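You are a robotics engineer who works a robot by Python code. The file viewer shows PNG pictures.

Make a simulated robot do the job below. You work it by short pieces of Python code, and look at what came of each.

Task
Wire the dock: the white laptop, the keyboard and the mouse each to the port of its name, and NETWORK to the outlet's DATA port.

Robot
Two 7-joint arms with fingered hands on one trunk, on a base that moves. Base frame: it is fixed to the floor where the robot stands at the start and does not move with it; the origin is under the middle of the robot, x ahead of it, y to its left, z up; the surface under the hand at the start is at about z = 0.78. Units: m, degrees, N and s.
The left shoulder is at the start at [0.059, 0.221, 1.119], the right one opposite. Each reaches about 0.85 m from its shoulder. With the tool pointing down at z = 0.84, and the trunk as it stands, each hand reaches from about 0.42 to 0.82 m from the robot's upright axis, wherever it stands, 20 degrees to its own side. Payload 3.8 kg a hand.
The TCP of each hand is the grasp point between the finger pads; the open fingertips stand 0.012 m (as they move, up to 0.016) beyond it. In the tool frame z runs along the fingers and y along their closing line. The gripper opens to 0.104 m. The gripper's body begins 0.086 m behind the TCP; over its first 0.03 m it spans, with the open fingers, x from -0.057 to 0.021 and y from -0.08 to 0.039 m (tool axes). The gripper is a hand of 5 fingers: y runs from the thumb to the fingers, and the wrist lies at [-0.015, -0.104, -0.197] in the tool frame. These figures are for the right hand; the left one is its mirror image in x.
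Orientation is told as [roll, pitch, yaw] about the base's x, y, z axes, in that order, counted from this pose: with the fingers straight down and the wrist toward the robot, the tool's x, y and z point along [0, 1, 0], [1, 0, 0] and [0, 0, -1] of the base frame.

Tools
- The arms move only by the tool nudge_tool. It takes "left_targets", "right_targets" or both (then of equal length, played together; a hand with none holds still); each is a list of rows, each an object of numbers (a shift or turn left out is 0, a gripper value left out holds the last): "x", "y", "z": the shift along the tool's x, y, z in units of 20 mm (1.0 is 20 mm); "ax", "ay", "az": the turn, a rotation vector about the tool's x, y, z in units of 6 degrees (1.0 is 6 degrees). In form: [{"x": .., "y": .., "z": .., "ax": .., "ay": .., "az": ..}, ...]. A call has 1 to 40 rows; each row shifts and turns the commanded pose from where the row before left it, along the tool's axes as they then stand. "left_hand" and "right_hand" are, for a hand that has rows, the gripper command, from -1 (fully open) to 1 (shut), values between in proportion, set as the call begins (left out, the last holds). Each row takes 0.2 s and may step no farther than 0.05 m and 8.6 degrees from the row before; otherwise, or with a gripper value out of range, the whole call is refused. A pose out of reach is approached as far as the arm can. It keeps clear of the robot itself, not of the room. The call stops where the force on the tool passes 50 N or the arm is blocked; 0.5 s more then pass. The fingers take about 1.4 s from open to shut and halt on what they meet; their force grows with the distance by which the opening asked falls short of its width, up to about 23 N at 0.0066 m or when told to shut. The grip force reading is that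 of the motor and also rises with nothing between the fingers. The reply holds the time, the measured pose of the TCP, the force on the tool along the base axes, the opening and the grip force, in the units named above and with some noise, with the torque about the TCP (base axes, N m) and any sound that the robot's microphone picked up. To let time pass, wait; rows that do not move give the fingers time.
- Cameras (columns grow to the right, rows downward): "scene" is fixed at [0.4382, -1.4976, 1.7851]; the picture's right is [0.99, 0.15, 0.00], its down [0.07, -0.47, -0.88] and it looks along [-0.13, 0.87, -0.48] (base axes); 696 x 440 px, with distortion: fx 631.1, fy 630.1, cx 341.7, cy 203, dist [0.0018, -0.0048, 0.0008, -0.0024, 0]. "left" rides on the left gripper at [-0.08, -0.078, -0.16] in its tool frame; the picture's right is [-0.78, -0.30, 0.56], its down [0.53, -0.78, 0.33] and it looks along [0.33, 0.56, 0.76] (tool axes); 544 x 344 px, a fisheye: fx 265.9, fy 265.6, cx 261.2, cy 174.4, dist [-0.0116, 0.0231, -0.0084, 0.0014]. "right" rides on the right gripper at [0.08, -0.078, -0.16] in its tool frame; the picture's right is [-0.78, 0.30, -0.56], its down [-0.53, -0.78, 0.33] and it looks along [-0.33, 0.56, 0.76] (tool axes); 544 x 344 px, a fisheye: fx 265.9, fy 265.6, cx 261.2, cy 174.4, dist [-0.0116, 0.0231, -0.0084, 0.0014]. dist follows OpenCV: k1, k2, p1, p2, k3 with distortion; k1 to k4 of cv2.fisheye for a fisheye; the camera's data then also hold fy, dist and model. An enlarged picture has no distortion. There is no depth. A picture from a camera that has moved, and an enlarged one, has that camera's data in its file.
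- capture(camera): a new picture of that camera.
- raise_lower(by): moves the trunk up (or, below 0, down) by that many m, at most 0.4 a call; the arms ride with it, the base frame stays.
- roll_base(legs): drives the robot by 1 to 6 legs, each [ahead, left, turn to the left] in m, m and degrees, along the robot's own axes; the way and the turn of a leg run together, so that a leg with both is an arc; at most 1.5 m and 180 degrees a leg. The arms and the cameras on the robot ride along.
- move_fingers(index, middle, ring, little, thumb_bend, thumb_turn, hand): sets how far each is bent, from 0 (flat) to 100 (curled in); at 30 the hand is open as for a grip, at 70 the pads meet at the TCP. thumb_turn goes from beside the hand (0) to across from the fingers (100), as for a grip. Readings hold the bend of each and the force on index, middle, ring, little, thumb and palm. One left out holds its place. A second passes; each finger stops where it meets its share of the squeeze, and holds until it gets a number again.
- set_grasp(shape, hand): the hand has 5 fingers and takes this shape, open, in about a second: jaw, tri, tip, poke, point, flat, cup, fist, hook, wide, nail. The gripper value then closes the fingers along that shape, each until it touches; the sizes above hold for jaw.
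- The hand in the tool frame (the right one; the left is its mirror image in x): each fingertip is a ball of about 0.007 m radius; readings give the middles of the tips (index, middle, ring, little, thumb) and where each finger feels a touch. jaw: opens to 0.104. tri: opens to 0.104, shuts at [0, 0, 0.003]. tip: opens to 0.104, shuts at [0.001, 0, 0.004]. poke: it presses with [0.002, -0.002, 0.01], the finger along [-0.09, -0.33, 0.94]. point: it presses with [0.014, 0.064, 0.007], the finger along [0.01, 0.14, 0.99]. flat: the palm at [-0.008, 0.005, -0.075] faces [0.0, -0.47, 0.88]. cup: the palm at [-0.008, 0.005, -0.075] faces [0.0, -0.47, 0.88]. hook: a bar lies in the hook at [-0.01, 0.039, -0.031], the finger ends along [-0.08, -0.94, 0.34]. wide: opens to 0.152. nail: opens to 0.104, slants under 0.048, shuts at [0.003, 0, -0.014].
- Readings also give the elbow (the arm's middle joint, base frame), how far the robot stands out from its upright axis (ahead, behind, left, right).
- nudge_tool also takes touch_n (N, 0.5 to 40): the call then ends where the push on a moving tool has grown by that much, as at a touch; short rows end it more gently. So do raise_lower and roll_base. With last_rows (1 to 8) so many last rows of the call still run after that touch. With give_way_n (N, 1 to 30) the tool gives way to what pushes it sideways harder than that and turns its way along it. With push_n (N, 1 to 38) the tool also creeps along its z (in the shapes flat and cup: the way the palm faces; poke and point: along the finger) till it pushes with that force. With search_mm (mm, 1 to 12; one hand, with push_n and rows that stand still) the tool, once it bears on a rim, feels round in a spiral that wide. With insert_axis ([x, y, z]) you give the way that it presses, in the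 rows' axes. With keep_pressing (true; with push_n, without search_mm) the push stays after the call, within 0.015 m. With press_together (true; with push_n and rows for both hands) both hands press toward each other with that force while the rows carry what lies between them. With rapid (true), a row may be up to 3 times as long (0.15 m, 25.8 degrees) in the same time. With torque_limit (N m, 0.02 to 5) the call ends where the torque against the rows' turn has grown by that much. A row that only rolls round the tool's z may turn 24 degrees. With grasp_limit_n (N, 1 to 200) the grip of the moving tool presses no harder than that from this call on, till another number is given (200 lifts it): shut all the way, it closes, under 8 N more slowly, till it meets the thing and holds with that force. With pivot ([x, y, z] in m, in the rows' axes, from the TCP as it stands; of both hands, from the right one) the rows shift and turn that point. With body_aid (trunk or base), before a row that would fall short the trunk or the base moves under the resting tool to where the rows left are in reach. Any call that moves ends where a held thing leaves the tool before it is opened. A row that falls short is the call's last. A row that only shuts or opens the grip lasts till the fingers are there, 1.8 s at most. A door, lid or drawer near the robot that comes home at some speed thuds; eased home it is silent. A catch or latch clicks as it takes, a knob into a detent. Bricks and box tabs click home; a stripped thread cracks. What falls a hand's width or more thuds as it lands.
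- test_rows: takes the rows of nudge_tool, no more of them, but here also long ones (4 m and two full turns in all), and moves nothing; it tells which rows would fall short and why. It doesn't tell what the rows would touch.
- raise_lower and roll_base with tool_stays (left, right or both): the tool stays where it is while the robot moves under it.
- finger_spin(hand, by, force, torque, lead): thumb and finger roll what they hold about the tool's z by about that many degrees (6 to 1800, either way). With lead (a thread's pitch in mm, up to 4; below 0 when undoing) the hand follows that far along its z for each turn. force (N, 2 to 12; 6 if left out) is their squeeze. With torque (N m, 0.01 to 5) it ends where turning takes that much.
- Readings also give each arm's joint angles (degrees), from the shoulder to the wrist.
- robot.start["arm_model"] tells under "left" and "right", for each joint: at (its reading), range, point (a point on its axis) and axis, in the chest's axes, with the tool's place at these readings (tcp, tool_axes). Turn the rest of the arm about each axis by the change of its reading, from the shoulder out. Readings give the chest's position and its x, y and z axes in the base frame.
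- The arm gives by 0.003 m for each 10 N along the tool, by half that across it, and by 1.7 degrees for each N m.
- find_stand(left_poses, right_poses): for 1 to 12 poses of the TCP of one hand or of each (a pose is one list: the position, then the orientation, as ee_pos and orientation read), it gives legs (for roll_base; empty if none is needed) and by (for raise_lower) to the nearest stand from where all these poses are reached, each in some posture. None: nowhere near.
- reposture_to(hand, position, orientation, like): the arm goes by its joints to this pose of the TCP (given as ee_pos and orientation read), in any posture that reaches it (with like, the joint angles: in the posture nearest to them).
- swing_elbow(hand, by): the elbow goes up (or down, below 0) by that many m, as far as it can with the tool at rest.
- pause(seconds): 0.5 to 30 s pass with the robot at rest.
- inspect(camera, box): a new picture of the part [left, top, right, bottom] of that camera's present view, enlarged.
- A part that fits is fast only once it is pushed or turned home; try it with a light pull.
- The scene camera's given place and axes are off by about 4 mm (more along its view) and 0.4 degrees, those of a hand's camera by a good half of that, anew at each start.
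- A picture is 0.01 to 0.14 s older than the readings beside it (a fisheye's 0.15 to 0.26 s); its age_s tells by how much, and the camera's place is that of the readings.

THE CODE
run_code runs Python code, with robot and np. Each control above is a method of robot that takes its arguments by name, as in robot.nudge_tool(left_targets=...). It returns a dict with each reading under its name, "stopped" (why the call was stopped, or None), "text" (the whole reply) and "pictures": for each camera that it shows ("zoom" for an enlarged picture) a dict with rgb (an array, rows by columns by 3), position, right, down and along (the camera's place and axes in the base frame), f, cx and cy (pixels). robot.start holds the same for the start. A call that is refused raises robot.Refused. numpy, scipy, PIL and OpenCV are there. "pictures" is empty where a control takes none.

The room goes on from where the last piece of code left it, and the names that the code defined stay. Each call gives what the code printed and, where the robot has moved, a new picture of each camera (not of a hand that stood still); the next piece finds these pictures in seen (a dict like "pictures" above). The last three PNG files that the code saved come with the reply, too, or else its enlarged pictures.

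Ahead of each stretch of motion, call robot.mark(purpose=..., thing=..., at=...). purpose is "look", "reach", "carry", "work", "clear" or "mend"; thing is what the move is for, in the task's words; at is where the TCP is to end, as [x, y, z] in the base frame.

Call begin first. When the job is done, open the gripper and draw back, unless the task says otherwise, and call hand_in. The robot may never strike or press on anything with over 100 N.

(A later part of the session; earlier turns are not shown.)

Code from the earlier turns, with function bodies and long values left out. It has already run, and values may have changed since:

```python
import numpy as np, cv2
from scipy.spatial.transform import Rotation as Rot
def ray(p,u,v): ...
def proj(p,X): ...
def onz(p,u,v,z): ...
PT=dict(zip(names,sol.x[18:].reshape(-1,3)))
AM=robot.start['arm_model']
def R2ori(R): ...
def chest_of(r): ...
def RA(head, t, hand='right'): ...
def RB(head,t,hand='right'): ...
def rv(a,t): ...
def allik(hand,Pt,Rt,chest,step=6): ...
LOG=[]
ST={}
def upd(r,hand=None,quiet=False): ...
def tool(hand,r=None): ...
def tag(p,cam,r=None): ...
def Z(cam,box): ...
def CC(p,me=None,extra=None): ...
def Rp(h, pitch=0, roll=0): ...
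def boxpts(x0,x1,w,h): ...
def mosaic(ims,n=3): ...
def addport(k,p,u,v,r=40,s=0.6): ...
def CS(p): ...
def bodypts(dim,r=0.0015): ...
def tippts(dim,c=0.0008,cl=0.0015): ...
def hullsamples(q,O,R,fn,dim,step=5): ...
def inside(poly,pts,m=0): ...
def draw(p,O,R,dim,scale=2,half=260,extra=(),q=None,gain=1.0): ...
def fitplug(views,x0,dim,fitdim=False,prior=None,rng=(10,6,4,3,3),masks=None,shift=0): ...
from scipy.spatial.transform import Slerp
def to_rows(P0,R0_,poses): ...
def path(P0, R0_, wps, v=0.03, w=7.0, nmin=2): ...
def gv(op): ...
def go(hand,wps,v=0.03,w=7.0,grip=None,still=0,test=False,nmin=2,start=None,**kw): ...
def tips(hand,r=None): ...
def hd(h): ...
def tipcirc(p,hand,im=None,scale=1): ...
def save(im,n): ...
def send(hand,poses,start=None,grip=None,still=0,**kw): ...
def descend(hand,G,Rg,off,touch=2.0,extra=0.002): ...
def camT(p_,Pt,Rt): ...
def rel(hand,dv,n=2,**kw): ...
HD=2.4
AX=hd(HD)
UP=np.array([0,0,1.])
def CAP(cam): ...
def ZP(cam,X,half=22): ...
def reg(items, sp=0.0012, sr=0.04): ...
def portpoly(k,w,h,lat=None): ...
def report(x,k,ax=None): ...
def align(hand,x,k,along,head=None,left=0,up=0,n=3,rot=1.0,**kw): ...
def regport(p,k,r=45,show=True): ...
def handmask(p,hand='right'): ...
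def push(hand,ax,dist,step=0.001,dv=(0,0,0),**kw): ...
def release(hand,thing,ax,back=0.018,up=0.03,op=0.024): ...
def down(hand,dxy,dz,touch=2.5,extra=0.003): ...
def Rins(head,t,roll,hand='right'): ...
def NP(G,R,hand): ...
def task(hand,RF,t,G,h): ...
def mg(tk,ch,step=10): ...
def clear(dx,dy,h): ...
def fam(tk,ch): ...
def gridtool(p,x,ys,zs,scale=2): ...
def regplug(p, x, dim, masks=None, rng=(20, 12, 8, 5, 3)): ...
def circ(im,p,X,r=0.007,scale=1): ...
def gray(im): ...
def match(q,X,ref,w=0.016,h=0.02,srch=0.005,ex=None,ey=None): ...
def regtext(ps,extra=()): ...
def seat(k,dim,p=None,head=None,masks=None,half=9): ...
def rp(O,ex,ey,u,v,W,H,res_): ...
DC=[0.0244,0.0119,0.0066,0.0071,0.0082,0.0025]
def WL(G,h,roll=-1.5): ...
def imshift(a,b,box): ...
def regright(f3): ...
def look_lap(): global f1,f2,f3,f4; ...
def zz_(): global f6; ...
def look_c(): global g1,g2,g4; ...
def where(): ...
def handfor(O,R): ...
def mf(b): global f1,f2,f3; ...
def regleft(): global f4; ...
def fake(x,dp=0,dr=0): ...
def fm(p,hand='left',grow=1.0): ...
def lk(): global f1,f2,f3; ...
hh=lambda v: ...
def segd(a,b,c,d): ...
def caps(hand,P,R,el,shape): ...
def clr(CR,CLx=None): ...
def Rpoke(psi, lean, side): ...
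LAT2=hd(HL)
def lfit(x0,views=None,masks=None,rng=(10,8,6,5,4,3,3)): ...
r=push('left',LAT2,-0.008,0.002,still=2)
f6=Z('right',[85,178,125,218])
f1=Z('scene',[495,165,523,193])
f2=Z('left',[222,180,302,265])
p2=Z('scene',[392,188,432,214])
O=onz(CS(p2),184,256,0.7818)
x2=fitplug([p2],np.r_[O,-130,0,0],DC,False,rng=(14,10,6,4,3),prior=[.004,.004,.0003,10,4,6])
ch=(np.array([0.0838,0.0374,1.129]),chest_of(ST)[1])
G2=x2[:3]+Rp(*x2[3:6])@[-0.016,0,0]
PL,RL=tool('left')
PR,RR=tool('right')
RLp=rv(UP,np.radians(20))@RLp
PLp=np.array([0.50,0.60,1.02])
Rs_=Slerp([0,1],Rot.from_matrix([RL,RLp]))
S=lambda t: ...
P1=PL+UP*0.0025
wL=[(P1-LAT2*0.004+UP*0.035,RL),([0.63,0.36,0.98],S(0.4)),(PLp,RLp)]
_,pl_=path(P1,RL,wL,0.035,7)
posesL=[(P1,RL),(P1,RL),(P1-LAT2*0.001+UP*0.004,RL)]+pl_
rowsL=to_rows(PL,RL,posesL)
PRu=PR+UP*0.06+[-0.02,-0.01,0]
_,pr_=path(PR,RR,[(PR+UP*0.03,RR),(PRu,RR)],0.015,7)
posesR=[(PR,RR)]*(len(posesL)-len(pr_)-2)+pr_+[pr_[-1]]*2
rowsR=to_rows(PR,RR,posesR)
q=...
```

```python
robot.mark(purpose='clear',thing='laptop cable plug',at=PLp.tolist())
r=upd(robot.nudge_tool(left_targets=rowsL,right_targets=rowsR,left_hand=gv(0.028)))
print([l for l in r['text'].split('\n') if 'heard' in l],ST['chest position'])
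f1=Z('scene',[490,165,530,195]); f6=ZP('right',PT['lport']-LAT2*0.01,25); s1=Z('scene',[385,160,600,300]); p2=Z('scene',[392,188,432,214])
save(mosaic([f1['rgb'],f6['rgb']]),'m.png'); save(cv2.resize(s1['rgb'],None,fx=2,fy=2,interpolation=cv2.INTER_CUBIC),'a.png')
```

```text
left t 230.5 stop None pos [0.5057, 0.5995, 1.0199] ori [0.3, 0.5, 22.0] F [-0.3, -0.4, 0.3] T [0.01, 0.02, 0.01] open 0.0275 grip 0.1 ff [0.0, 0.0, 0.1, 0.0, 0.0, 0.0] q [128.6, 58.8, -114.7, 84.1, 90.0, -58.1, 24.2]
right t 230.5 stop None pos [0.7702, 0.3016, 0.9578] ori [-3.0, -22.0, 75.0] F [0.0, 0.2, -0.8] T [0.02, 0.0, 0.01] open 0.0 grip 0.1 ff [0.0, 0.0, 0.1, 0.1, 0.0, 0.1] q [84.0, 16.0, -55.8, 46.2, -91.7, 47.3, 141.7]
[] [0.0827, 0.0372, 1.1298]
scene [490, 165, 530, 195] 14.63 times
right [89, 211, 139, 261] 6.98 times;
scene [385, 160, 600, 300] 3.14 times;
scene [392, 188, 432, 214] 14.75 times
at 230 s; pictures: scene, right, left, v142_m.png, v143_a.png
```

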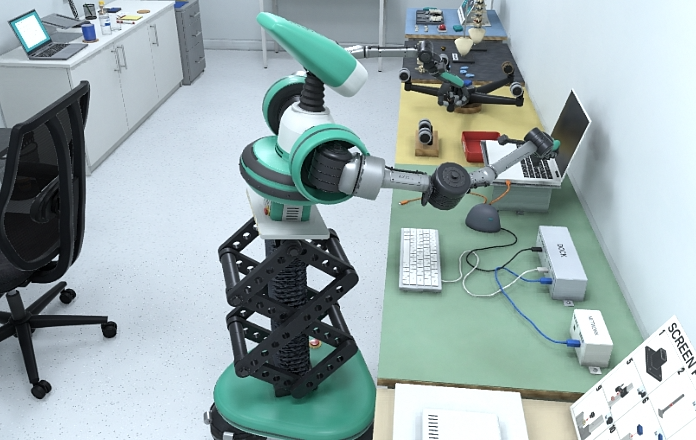

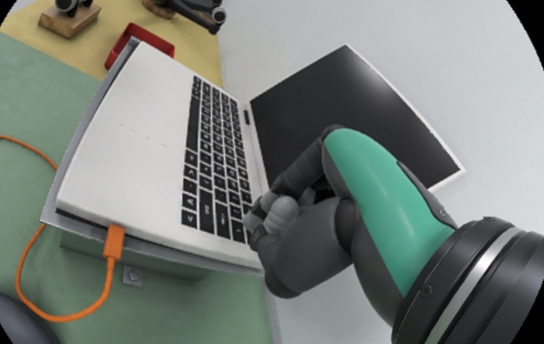

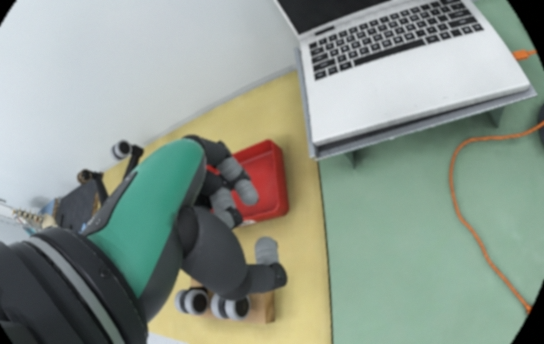

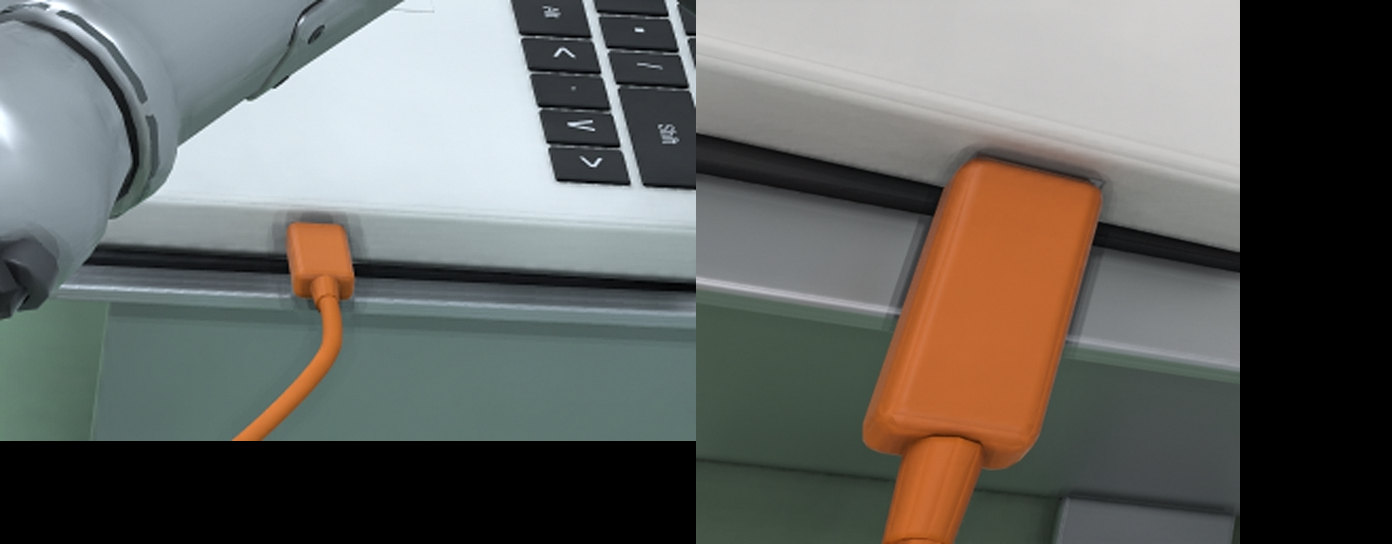

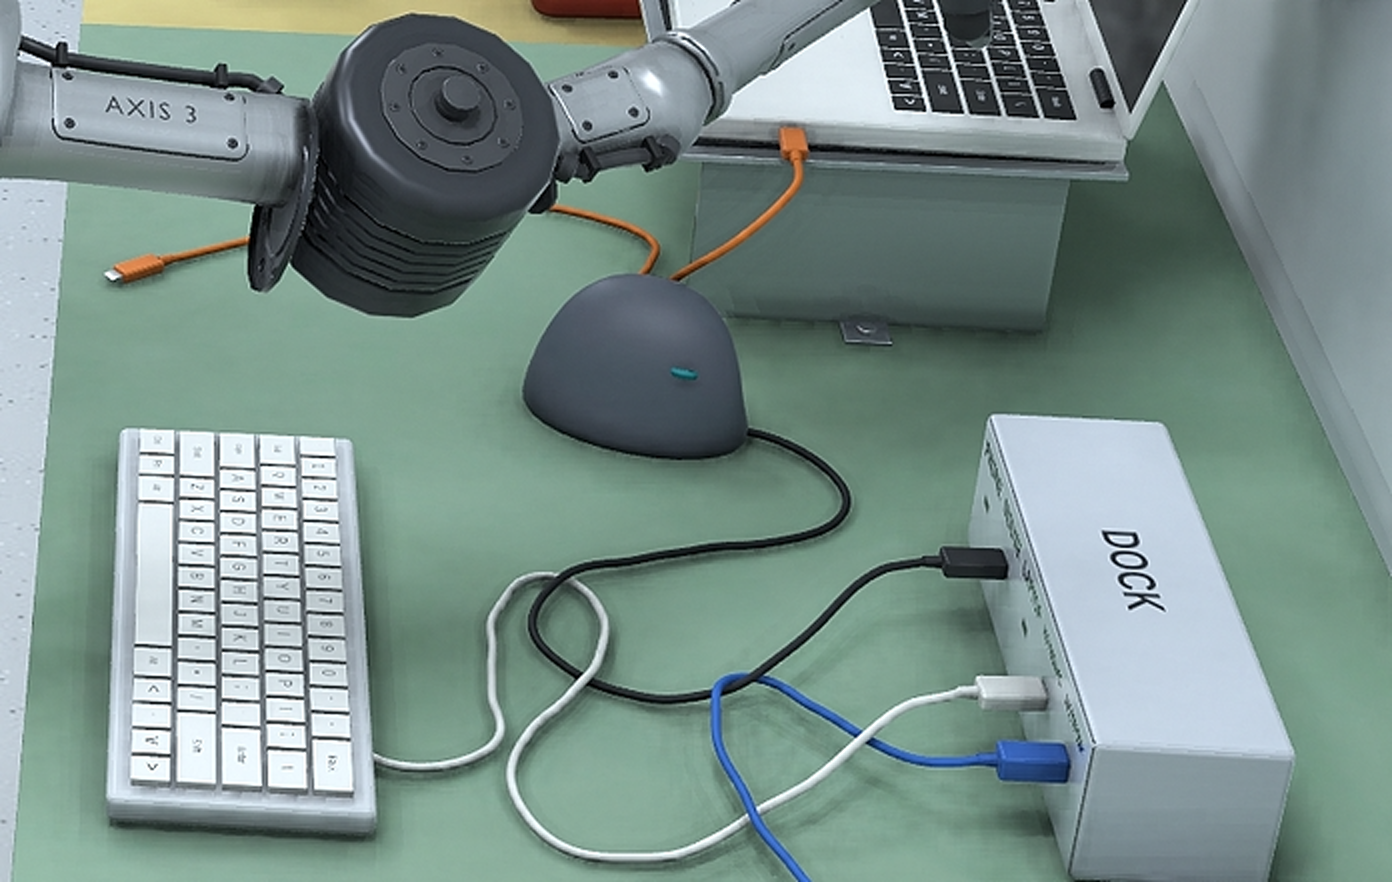

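```python
x2=fitplug([p2],np.r_[x2[:3],-141,0,0],DC,False,rng=(10,6,4,3),prior=[.004,.004,.0003,10,1,1])
def WR(x,back=0.018,roll=-1.5):
    G=x[:3]+hd(x[3])*-back; G[2]=0.7818; R=RB(x[3],0,'right')@rv(np.array([1.,0,0]),np.radians(roll)); return NP(G,R,'right'),R
Pk,Rk=WR(x2); Ph=Pk+UP*0.025; print(Pk,np.round(R2ori(Rk),1))
robot.mark(purpose='reach',thing='laptop cable plug',at=Pk.tolist())
r=upd(robot.set_grasp(shape='nail',hand='right'),'right')
PR,RR=tool('right'); Rs_=Slerp([0,1],Rot.from_matrix([RR,Rk])); S=lambda t:Rs_(t).as_matrix()
wR=[([0.58,0.30,0.95],S(0.45)),(Ph+[0.03,0,0.06],S(0.92)),(Ph,Rk)]
poses=go('right',wR,v=0.04,w=7,test=True)
```

```text
fit [0.3577 0.3153 0.7818] [-139.9    0.2    3.1] [24.4 11.9  6.6  7.1  8.2  2.5] med px 0.49 n 68 shift [[0.0, 0.0]]
[0.3722 0.3292 0.7718] [ -0.   -1.5 130.1]
right t 231.4 stop None pos [0.7699, 0.3019, 0.9578] ori [-3.0, -22.0, 75.0] F [-0.9, 0.3, 0.5] T [0.02, -0.03, -0.02] open 0.098 grip 0.0 ff [0.0, 0.0, 0.1, 0.0, 0.0, 0.0] q [84.0, 16.0, -55.8, 46.1, -91.7, 47.3, 141.6]
14 every row is in reach
right fingertips at the last pose, as now bent (base frame): [[0.336, 0.37, 0.794], [0.382, 0.329, 0.843], [0.397, 0.336, 0.851], [0.408, 0.342, 0.858], [0.408, 0.283, 0.792]]
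at 231 s; pictures: scene, right
```

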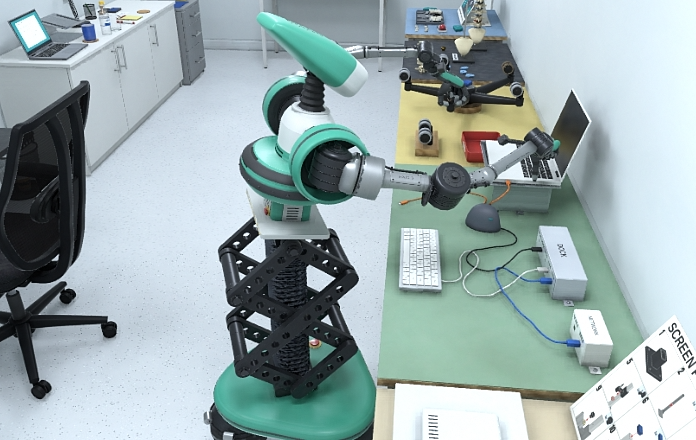

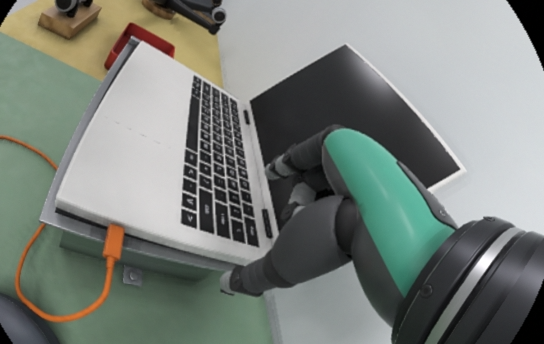

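```python
r=go('right',wR,v=0.04,w=7,grip=gv(0.022),still=1); print(ST['right_fingertips'],ST['right_elbow'])
k1=ZP('right',x2[:3]+hd(x2[3])*-0.01,42); k2=Z('scene',[392,186,424,214])
save(mosaic([tipcirc(k1,'right',draw(k1,x2[:3],Rp(*x2[3:6]),DC,1,0)),tipcirc(k2,'right',draw(k2,x2[:3],Rp(*x2[3:6]),DC,1,0))]),'m.png')
```

```text
right t 235.0 stop None pos [0.3723, 0.3256, 0.7959] ori [-0.2, -1.4, 130.4] F [-0.5, 0.2, 0.2] T [0.02, 0.04, -0.02] open 0.0226 grip 0.1 ff [0.1, 0.0, 0.1, 0.1, 0.1, 0.1] q [69.6, 12.6, -76.8, 88.0, -95.9, 63.5, 139.7]
  rows 15 err mm [ 0.1 -3.6 -0.9] deg [ 0.05 -0.22  0.31]
   ["right joints allow a turn about the tool's z of: [20.0, -80.0]"]
[[0.0029, 0.0173, -0.0146], [-0.0081, -0.0028, -0.0479], [-0.025, -0.0063, -0.0553], [-0.0372, -0.0077, -0.0625], [0.0027, -0.0181, -0.0152]] [0.457, -0.0775, 0.9808]
right [196, 179, 280, 263] 6.07 times;
scene [392, 186, 424, 214] 14.75 times
at 235 s; pictures: scene, right, v144_m.png
```

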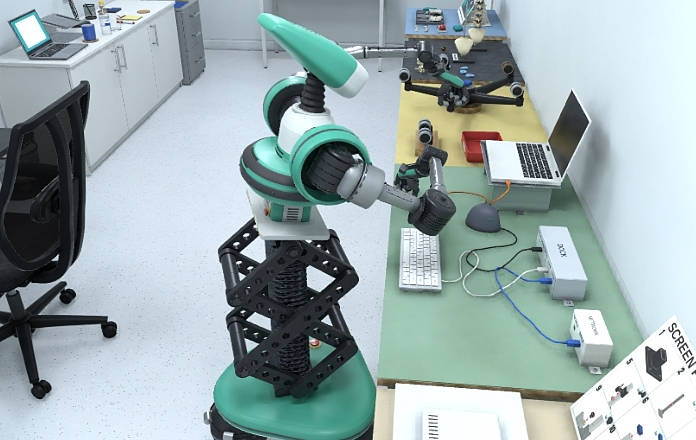

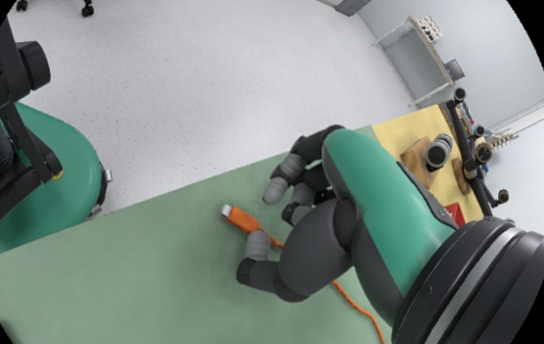

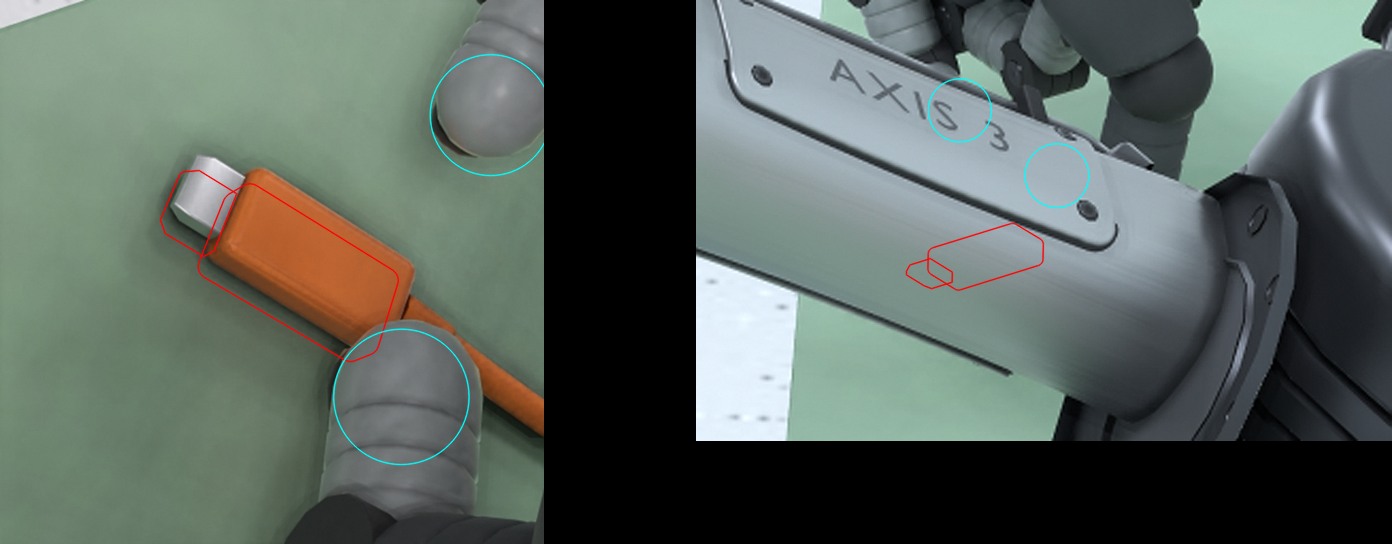

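```python
mK=[[(330,345),(365,322),(410,314),(460,335),(485,390),(485,544),(320,544)]]
xk=fitplug([k1],x2[:6],DC,False,masks=[mK],rng=(24,16,10,6,4,3),prior=[.004,.004,.0002,6,1,1])
PR,RR=tool('right'); q=CC(k1); Xi,Xt=tips('right')[1]
# seen ball centres
for nm,X,(u,v) in (('index',Xi,(492,101)),('thumb',Xt,(408,385))):
    Y=onz(q,u,v,X[2]); print(nm,'seen - read (tool)',(RR.T@(Y-X)*1000).round(1))
G=xk[:3]-0.018*hd(xk[3]); print('grip point in tool',(RR.T@(G-PR)*1000).round(1),'tips',ST['right_fingertips'][0],ST['right_fingertips'][4])
im=tipcirc(k1,'right',draw(k1,xk[:3],Rp(*xk[3:6]),DC,2,0),2)
for (u,v),r_ in (((492,101),56),((408,385),66)): cv2.circle(im,(2*u,2*v),2*r_,(255,0,255),1)
save(im,'m.png')
```

```text
fit [0.3567 0.3174 0.7822] [-142.    -3.1   -0.4] [24.4 11.9  6.6  7.1  8.2  2.5] med px 0.53 n 122 shift [[0.0, -0.0]]
index seen - read (tool) [0.3 1.7 0. ]
thumb seen - read (tool) [-0.4  1.5  0. ]
grip point in tool [-0.7  2.8 13.8] tips [0.0029, 0.0173, -0.0146] [0.0027, -0.0181, -0.0152]
at 235 s; pictures: v145_m.png
```

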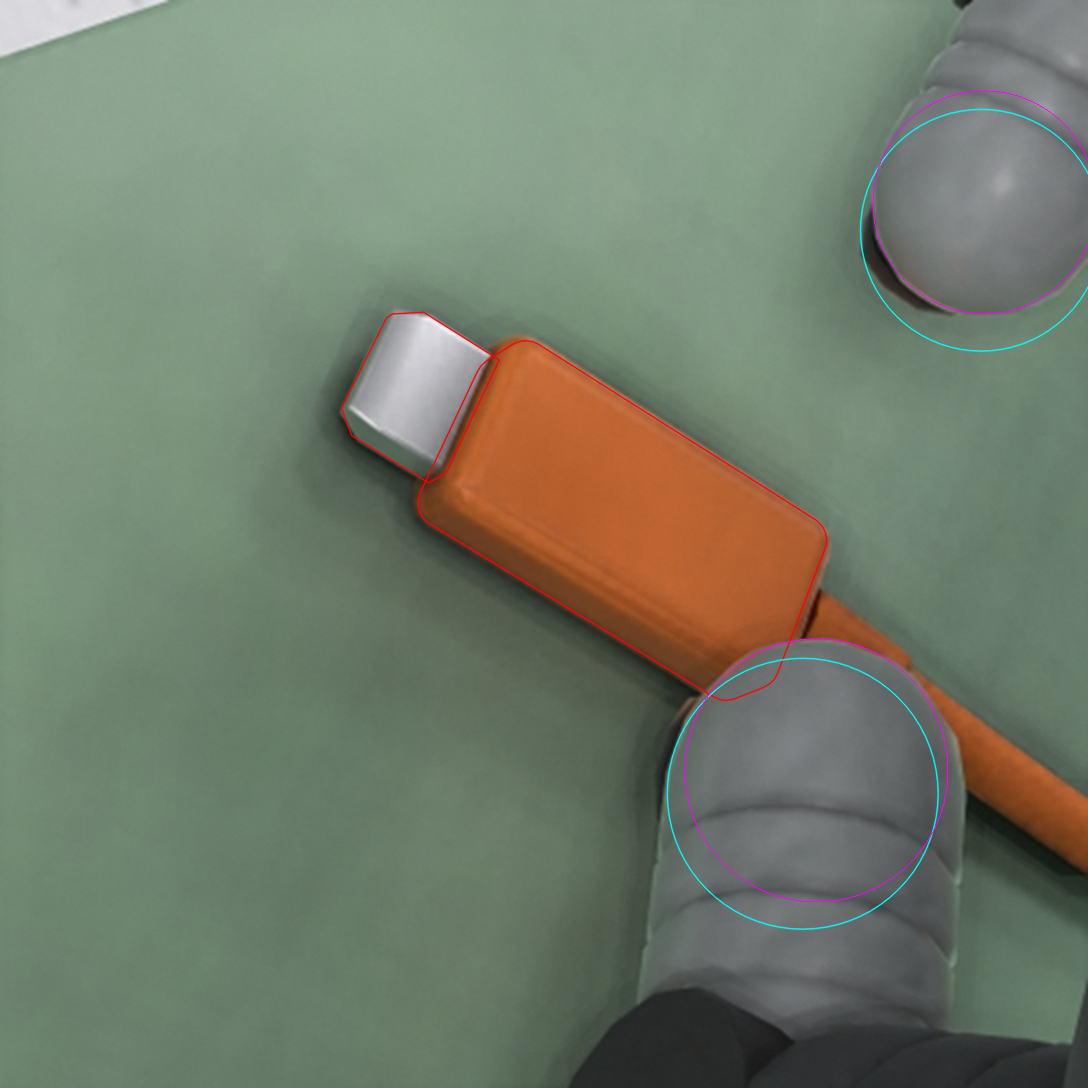

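```python
PR,RR=tool('right'); d=RR@np.array([-0.0032,0.0018,0]); d[2]=0; R2_=rv(UP,np.radians(-2))@RR; T=PR+d-UP*0.0241
_,poses=path(PR,RR,[(PR+d-UP*0.012,R2_),(T+UP*0.002,R2_)],v=0.005,w=2); z=0.002
while z>-0.003+1e-6: z-=0.0007; poses.append((T+UP*z,R2_))
r=send('right',poses,touch_n=2.5)
k1=Z('right',[212,172,296,256]); save(tipcirc(k1,'right',cv2.resize(k1['rgb'],None,fx=2,fy=2,interpolation=cv2.INTER_CUBIC),2),'m.png')
```

```text
right t 237.8 stop stopped in row 11 (right hand): the force on the tool changed by as much as was asked; the commanded pose now lies on the row's line, as far along as the tool got pos [0.3748, 0.3308, 0.7739] ori [0.0, -1.3, 128.3] F [0.3, -0.4, 1.1] T [-0.02, 0.0, 0.02] open 0.0225 grip 0.1 ff [0.4, 0.1, 0.0, 0.0, 0.6, 0.0] q [67.9, 11.9, -77.9, 85.7, -97.7, 60.9, 139.8]
  rows 15 err mm [1.2 1.8 5.7] deg [-0.2   0.09 -0.1 ]
   ["stopped in row 11 (right hand): the force on the tool changed by as much as was asked; the commanded pose now lies on the row's line, as far along as the tool got", 'right_touch: [[0.0065, 0.0139, -0.0067], -, -, -, [0.0015, -0.0195, -0.0061]]']
right [212, 172, 296, 256] 6.18 times;
at 238 s; pictures: scene, right, v146_m.png
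```

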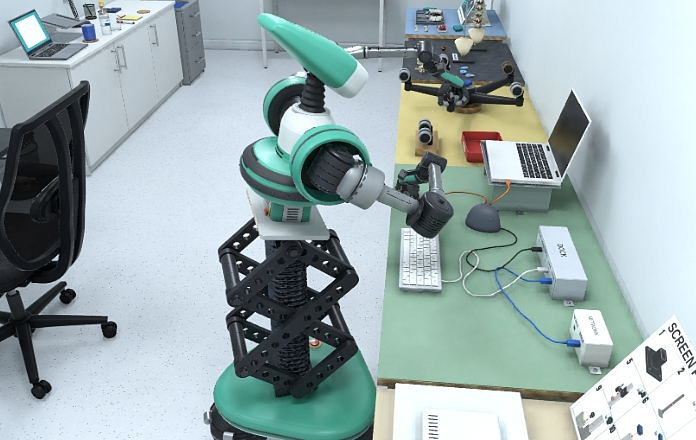

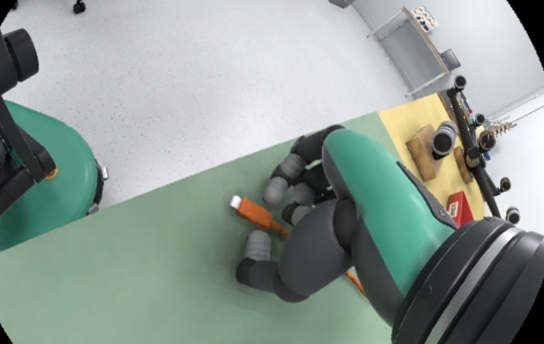

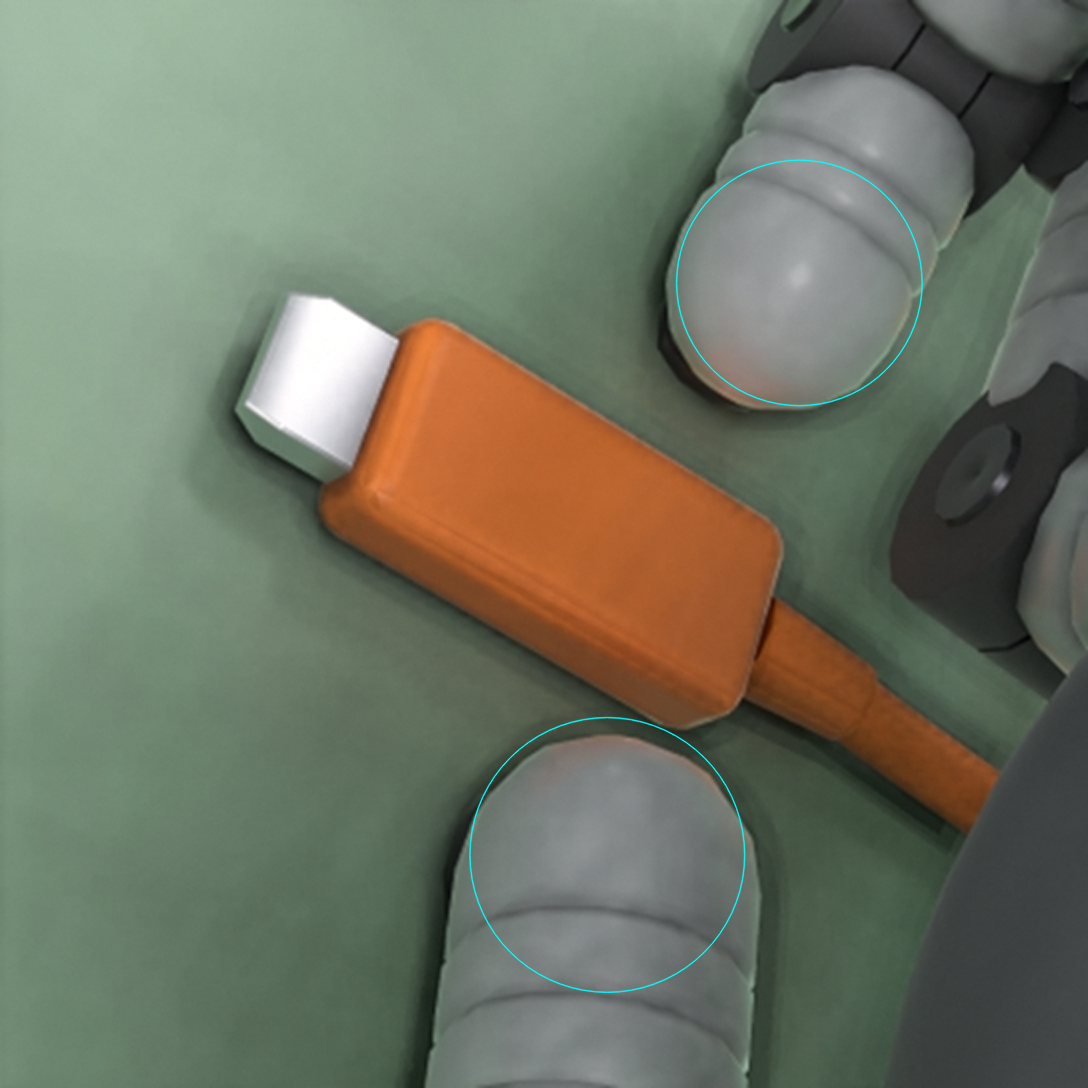

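```python
xk=fitplug([k1],xk[:6]*[1,1,1,1,0,0],DC,False,rng=(24,16,10,6,4,3),prior=[.004,.004,.0002,6,.5,.5]); q=CC(k1); Rc=Rp(*xk[3:6])
bs=[]
for nm,(u,v) in (('index',(395,143)),('thumb',(304,436))):
    Y=onz(q,u,v,xk[2]+0.005); b=Rc.T@(Y-xk[:3])*1000; bs.append(b); print(nm,b.round(1))
mid=(bs[0]+bs[1])/2
if -20<mid[0]<-16 and abs(mid[1])<2.5:
    robot.mark(purpose='reach',thing='laptop cable plug',at=tool('right')[0].tolist())
    r=send('right',[],grip=1.0,still=4,grasp_limit_n=5,push_n=4); print(ST['right_fingertips'])
    k1=Z('right',[212,172,296,256]); save(tipcirc(k1,'right',cv2.resize(k1['rgb'],None,fx=2,fy=2,interpolation=cv2.INTER_CUBIC),2),'m.png')
```

```text
fit [0.3587 0.316  0.783 ] [-142.1   -2.7   -0.2] [24.4 11.9  6.6  7.1  8.2  2.5] med px 0.28 n 144 shift [[0.0, -0.0]]
index [-19.1 -18.8   4. ]
thumb [-19.6  17.8   4.1]
right t 239.9 stop None pos [0.3743, 0.3308, 0.7736] ori [0.1, -1.5, 128.4] F [0.2, -2.0, 5.1] T [0.05, 0.05, 0.01] open 0.009 grip 5.1 ff [9.4, 0.1, 0.0, 0.0, 6.5, 0.0] q [67.7, 11.9, -77.9, 85.6, -97.7, 60.8, 139.6]
   ['right_mean force: [0.08, -0.2, 4.1]', 'right_touch: [[0.0034, 0.0082, -0.0091], -, -, -, [0.0023, -0.0083, -0.0125]]']
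[[0.0034, 0.0104, -0.0148], [-0.0074, -0.0033, -0.0566], [-0.0247, -0.0066, -0.0629], [-0.0377, -0.0072, -0.069], [0.0035, -0.0134, -0.0166]]
right [212, 172, 296, 256] 6.18 times;
at 240 s; pictures: scene, right, v147_m.png
```

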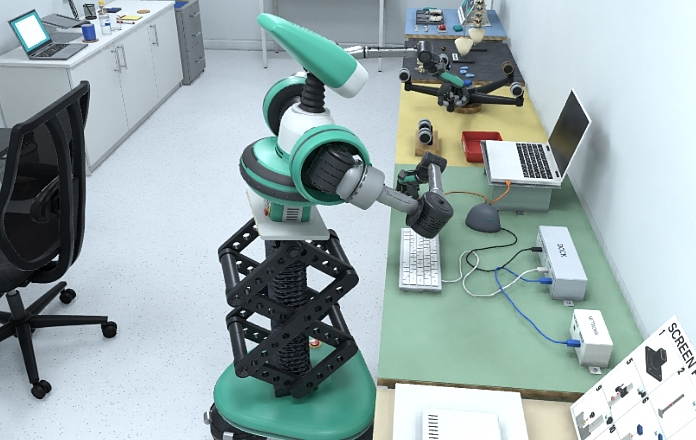

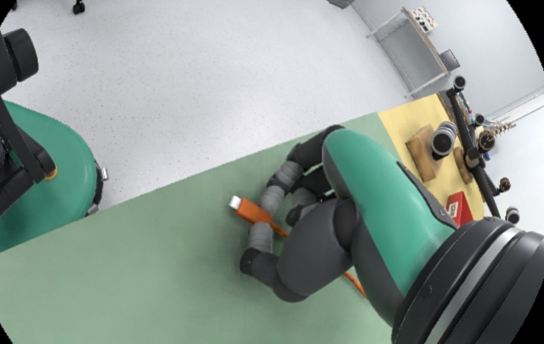

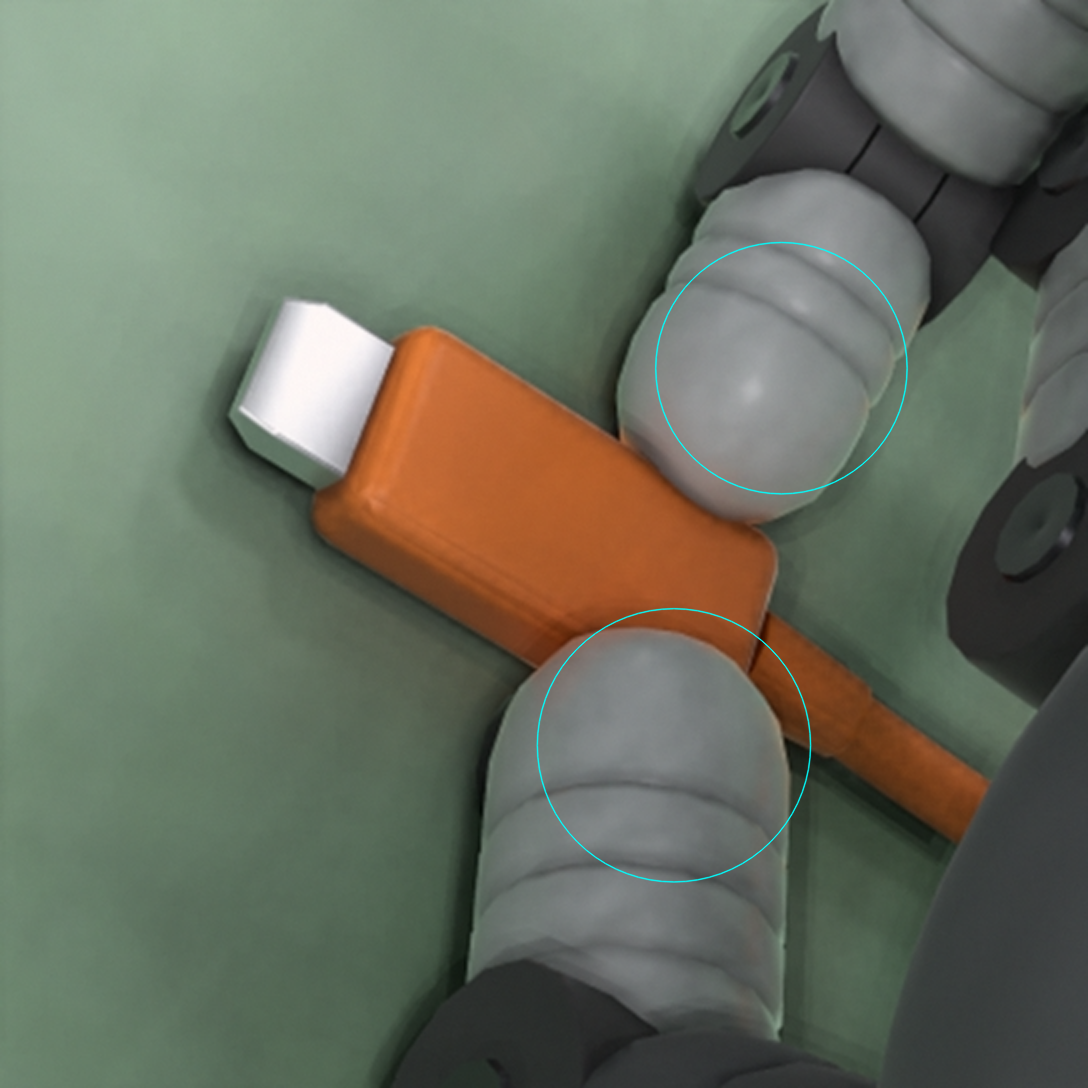

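```python
r=send('right',[],still=3,grasp_limit_n=12,push_n=4); print(ST['right_fingertips'])
PR,RR=tool('right'); robot.mark(purpose='carry',thing='laptop cable plug',at=(PR+UP*0.024).tolist())
r=send('right',[(PR+UP*z,RR) for z in (0.003,0.008,0.016,0.024)]); print(ST['right_fingertips'])
k1=Z('right',[212,172,296,256]); k2=Z('scene',[392,182,424,210])
save(mosaic([k1['rgb'],k2['rgb']]),'m.png')
```

```text
right t 240.8 stop None pos [0.3746, 0.331, 0.7738] ori [0.0, -1.5, 128.2] F [0.1, -0.2, 4.1] T [0.02, 0.01, -0.03] open 0.0081 grip 12.1 ff [12.1, 0.1, 0.0, 0.1, 10.6, 0.0] q [67.8, 11.9, -77.9, 85.6, -97.7, 60.8, 139.6]
   ['right_mean force: [0.56, 0.1, 3.96]', 'right_touch: [[0.0026, 0.0058, -0.0093], -, -, -, [0.0022, -0.008, -0.0121]]']
[[0.0043, 0.0098, -0.0139], [-0.0079, -0.002, -0.0594], [-0.0254, -0.0035, -0.0647], [-0.0368, -0.0046, -0.0702], [0.0029, -0.0132, -0.0152]]
right t 242.0 stop None pos [0.3751, 0.3299, 0.7944] ori [0.0, -1.2, 128.2] F [-0.3, -0.1, -0.2] T [0.0, 0.02, -0.02] open 0.007 grip 11.7 ff [9.2, 0.0, 0.1, 0.0, 9.2, 0.0] q [69.5, 12.4, -76.9, 87.8, -97.1, 62.6, 141.8]
  rows 4 err mm [ 0.5 -1.1 -3.4] deg [-0.24 -0.19  0.  ]
   ['right_touch: [[0.0012, 0.0045, -0.0095], -, -, -, [0.001, -0.0081, -0.0114]]']
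[[0.0044, 0.0102, -0.0129], [-0.0079, -0.002, -0.0594], [-0.0254, -0.0035, -0.0647], [-0.0368, -0.0046, -0.0702], [0.0029, -0.0132, -0.0152]]
right [212, 172, 296, 256] 6.18 times;
scene [392, 182, 424, 210] 14.75 times
at 242 s; pictures: scene, right, v148_m.png
```

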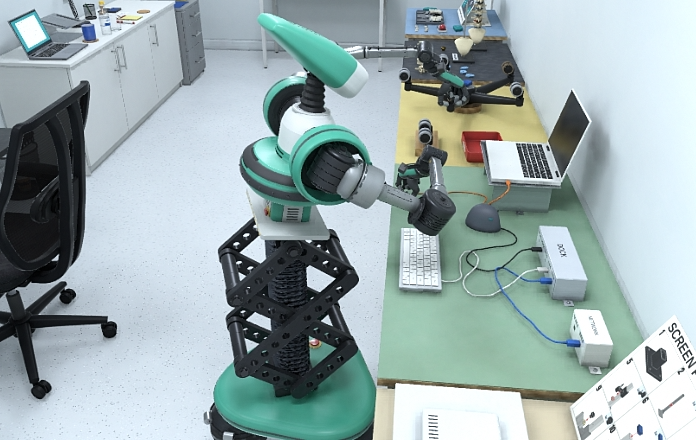

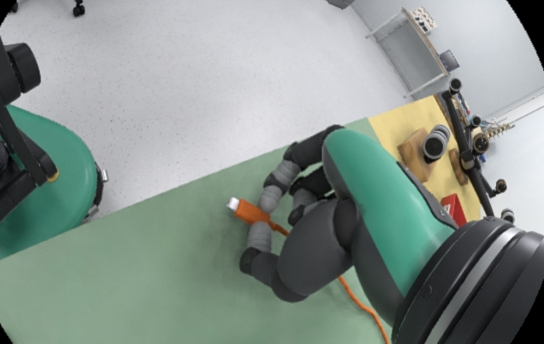

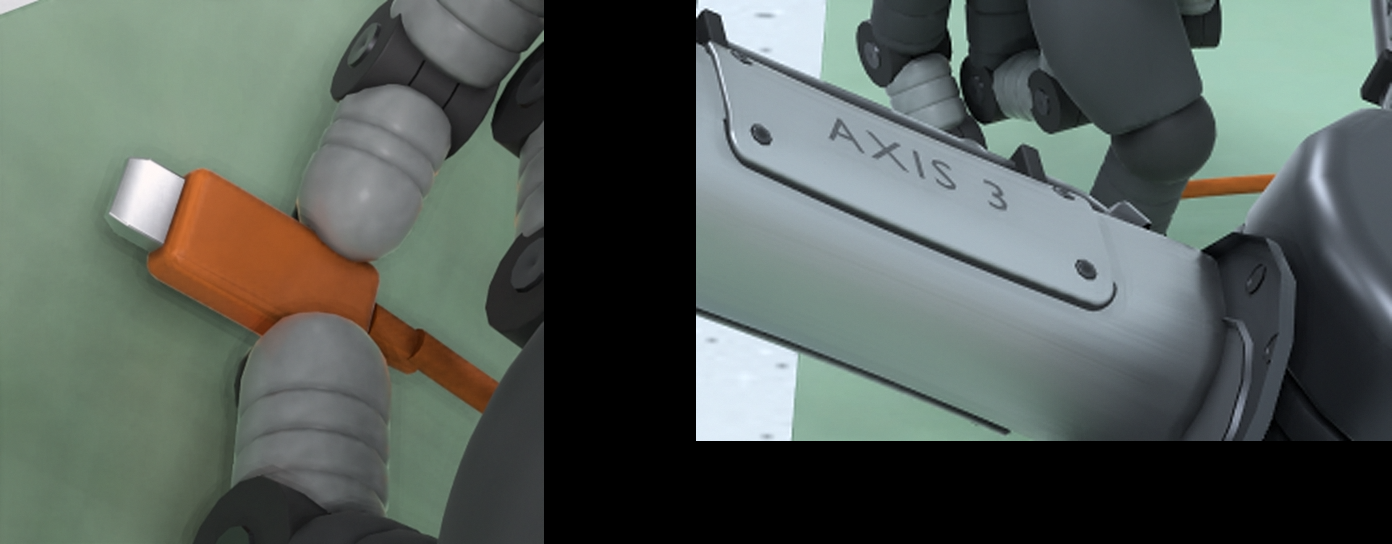

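```python
PR,RR=tool('right'); x0=xk[:6].copy(); x0[2]=0.7818+0.0205-0.0005; x0[4]=0
mK=[[(238,360),(265,322),(310,310),(360,325),(392,380),(392,544),(232,544)],[(298,200),(330,100),(450,110),(425,215),(385,262),(335,255)]]
xh=fitplug([k1],x0,DC,False,masks=[mK],rng=(24,16,10,6,4,3),prior=[.003,.003,.0005,6,2,2])
inO=RR.T@(xh[:3]-PR); inR=RR.T@Rp(*xh[3:6]); print((inO*1000).round(1),inR.round(3))
save(draw(k1,xh[:3],Rp(*xh[3:6]),DC,2,330),'m.png')
tb=[P_s for P_s in [onz(CS(s1),(u+0.5)/2-0.5,(v+0.5)/2-0.5,0.7803) for u,v in [(175,256),(245,241),(555,208),(600,216),(640,232),(657,248),(650,265)]]]
print(np.round(tb,3))
rr=[r_ for r_ in LOG if r_.get('time_s')==230.5][0]['pictures']; pR=tag(rr['right'],'right') if 'tR' not in rr['right'] else rr['right']
def fray(p,u,v):
    return ray(p,u,v)
hang=[]
for (us,vs) in [(675,277),(720,250),(765,217),(795,182),(798,160)]:
    o,d=ray(CS(s1),us/2,vs/2); hang.append((o,d))
# right camera: cable pixels, nearest ray
im=rr['right']['rgb'].astype(int); m=(im[...,0]>150)&(im[...,0]-im[...,2]>90)&(im[...,1]<150); m[:225]=0; m[:,130:]=0; vv,uu=np.nonzero(m); 
pts=[]
for o,d in hang:
    X=o+d*np.linspace(1.85,2.1,500)[:,None]; uv=proj(rr['right'],X); dist=np.min(np.hypot(uv[:,0:1]-uu,uv[:,1:2]-vv),1); ok=(X[:,2]>0.779)&(X[:,2]<0.9)&(dist<1.0); print(X[ok][[0,-1]].round(3) if ok.any() else None)
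```

```text
fit [0.3588 0.3139 0.8042] [-139.4   -0.6   -1. ] [24.4 11.9  6.6  7.1  8.2  2.5] med px 0.3 n 112 shift [[0.0, -0.0]]
[22.7 -2.3 -9.8] [[ 0.999 -0.042  0.01 ]
 [-0.042 -0.999  0.003]
 [ 0.01  -0.004 -1.   ]]
[[0.385 0.342 0.78 ]
 [0.42  0.364 0.78 ]
 [0.584 0.426 0.78 ]
 [0.608 0.42  0.78 ]
 [0.628 0.405 0.78 ]
 [0.636 0.389 0.78 ]
 [0.632 0.369 0.78 ]]
Traceback (most recent call last):
  File "code177", line 9, in <module>
    rr=[r_ for r_ in LOG if r_.get('time_s')==230.5][0]['pictures']; pR=tag(rr['right'],'right') if 'tR' not in rr['right'] else rr['right']
                                                                                                                ~~^^^^^^^^^
KeyError: 'right'
at 242 s; pictures: v149_m.png
```

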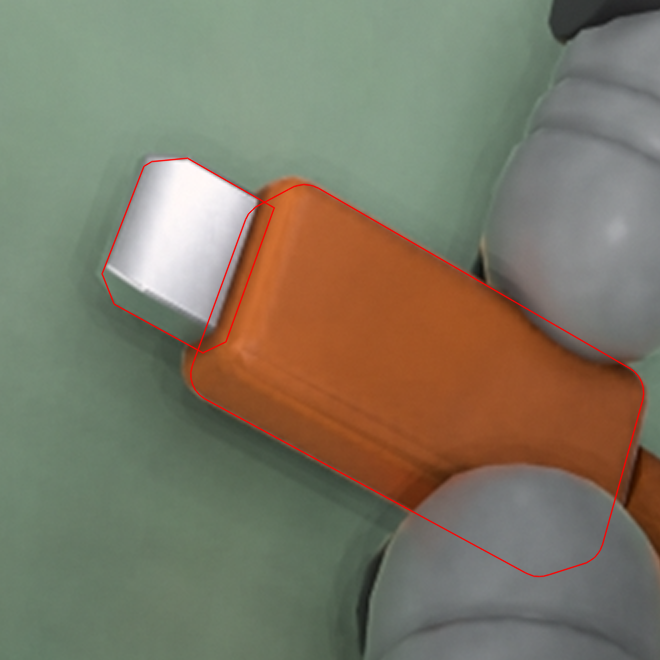

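```python
pl=CAP('left'); im=pl['rgb'].astype(int); m=(im[...,0]>140)&(im[...,0]-im[...,2]>70)&(im[...,0]-im[...,1]>40); m[:,:430]=0; vv,uu=np.nonzero(m)
for (us,vs) in [(555,208),(600,216),(640,232),(657,248),(650,265),(675,277),(720,250),(765,217),(795,182),(798,160)]:
    o,d=ray(CS(s1),us/2,vs/2); X=o+d*np.linspace(1.85,2.25,800)[:,None]; uv=proj(CC(pl),X); dist=np.min(np.hypot(uv[:,0:1]-uu,uv[:,1:2]-vv),1); ok=(X[:,2]>0.775)&(X[:,2]<0.9)&(dist<1.0); print((us,vs),X[ok][[0,-1]].round(3).tolist() if ok.any() else None)
for u,v in ((525,395),(745,440),(635,275),(690,458)): print('mouse',onz(CS(s1),u/2,v/2,0.7785 if v>300 else 0.835).round(3))
save(cv2.resize(pl['rgb'],None,fx=2,fy=2),'m.png')
```

```text
(555, 208) [[0.584, 0.425, 0.78], [0.584, 0.428, 0.779]]
(600, 216) [[0.608, 0.418, 0.781], [0.608, 0.422, 0.779]]
(640, 232) [[0.622, 0.344, 0.812], [0.629, 0.409, 0.778]]
(657, 248) [[0.634, 0.363, 0.794], [0.637, 0.398, 0.775]]
(650, 265) [[0.629, 0.337, 0.797], [0.63, 0.351, 0.79]]
(675, 277) None
(720, 250) None
(765, 217) None
(795, 182) [[0.686, 0.271, 0.884], [0.686, 0.272, 0.884]]
(798, 160) [[0.685, 0.267, 0.899], [0.688, 0.291, 0.886]]
mouse [0.565 0.227 0.778]
mouse [0.67  0.199 0.778]
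mouse [0.613 0.255 0.835]
mouse [0.642 0.178 0.778]
at 242 s; pictures: v150_m.png
```

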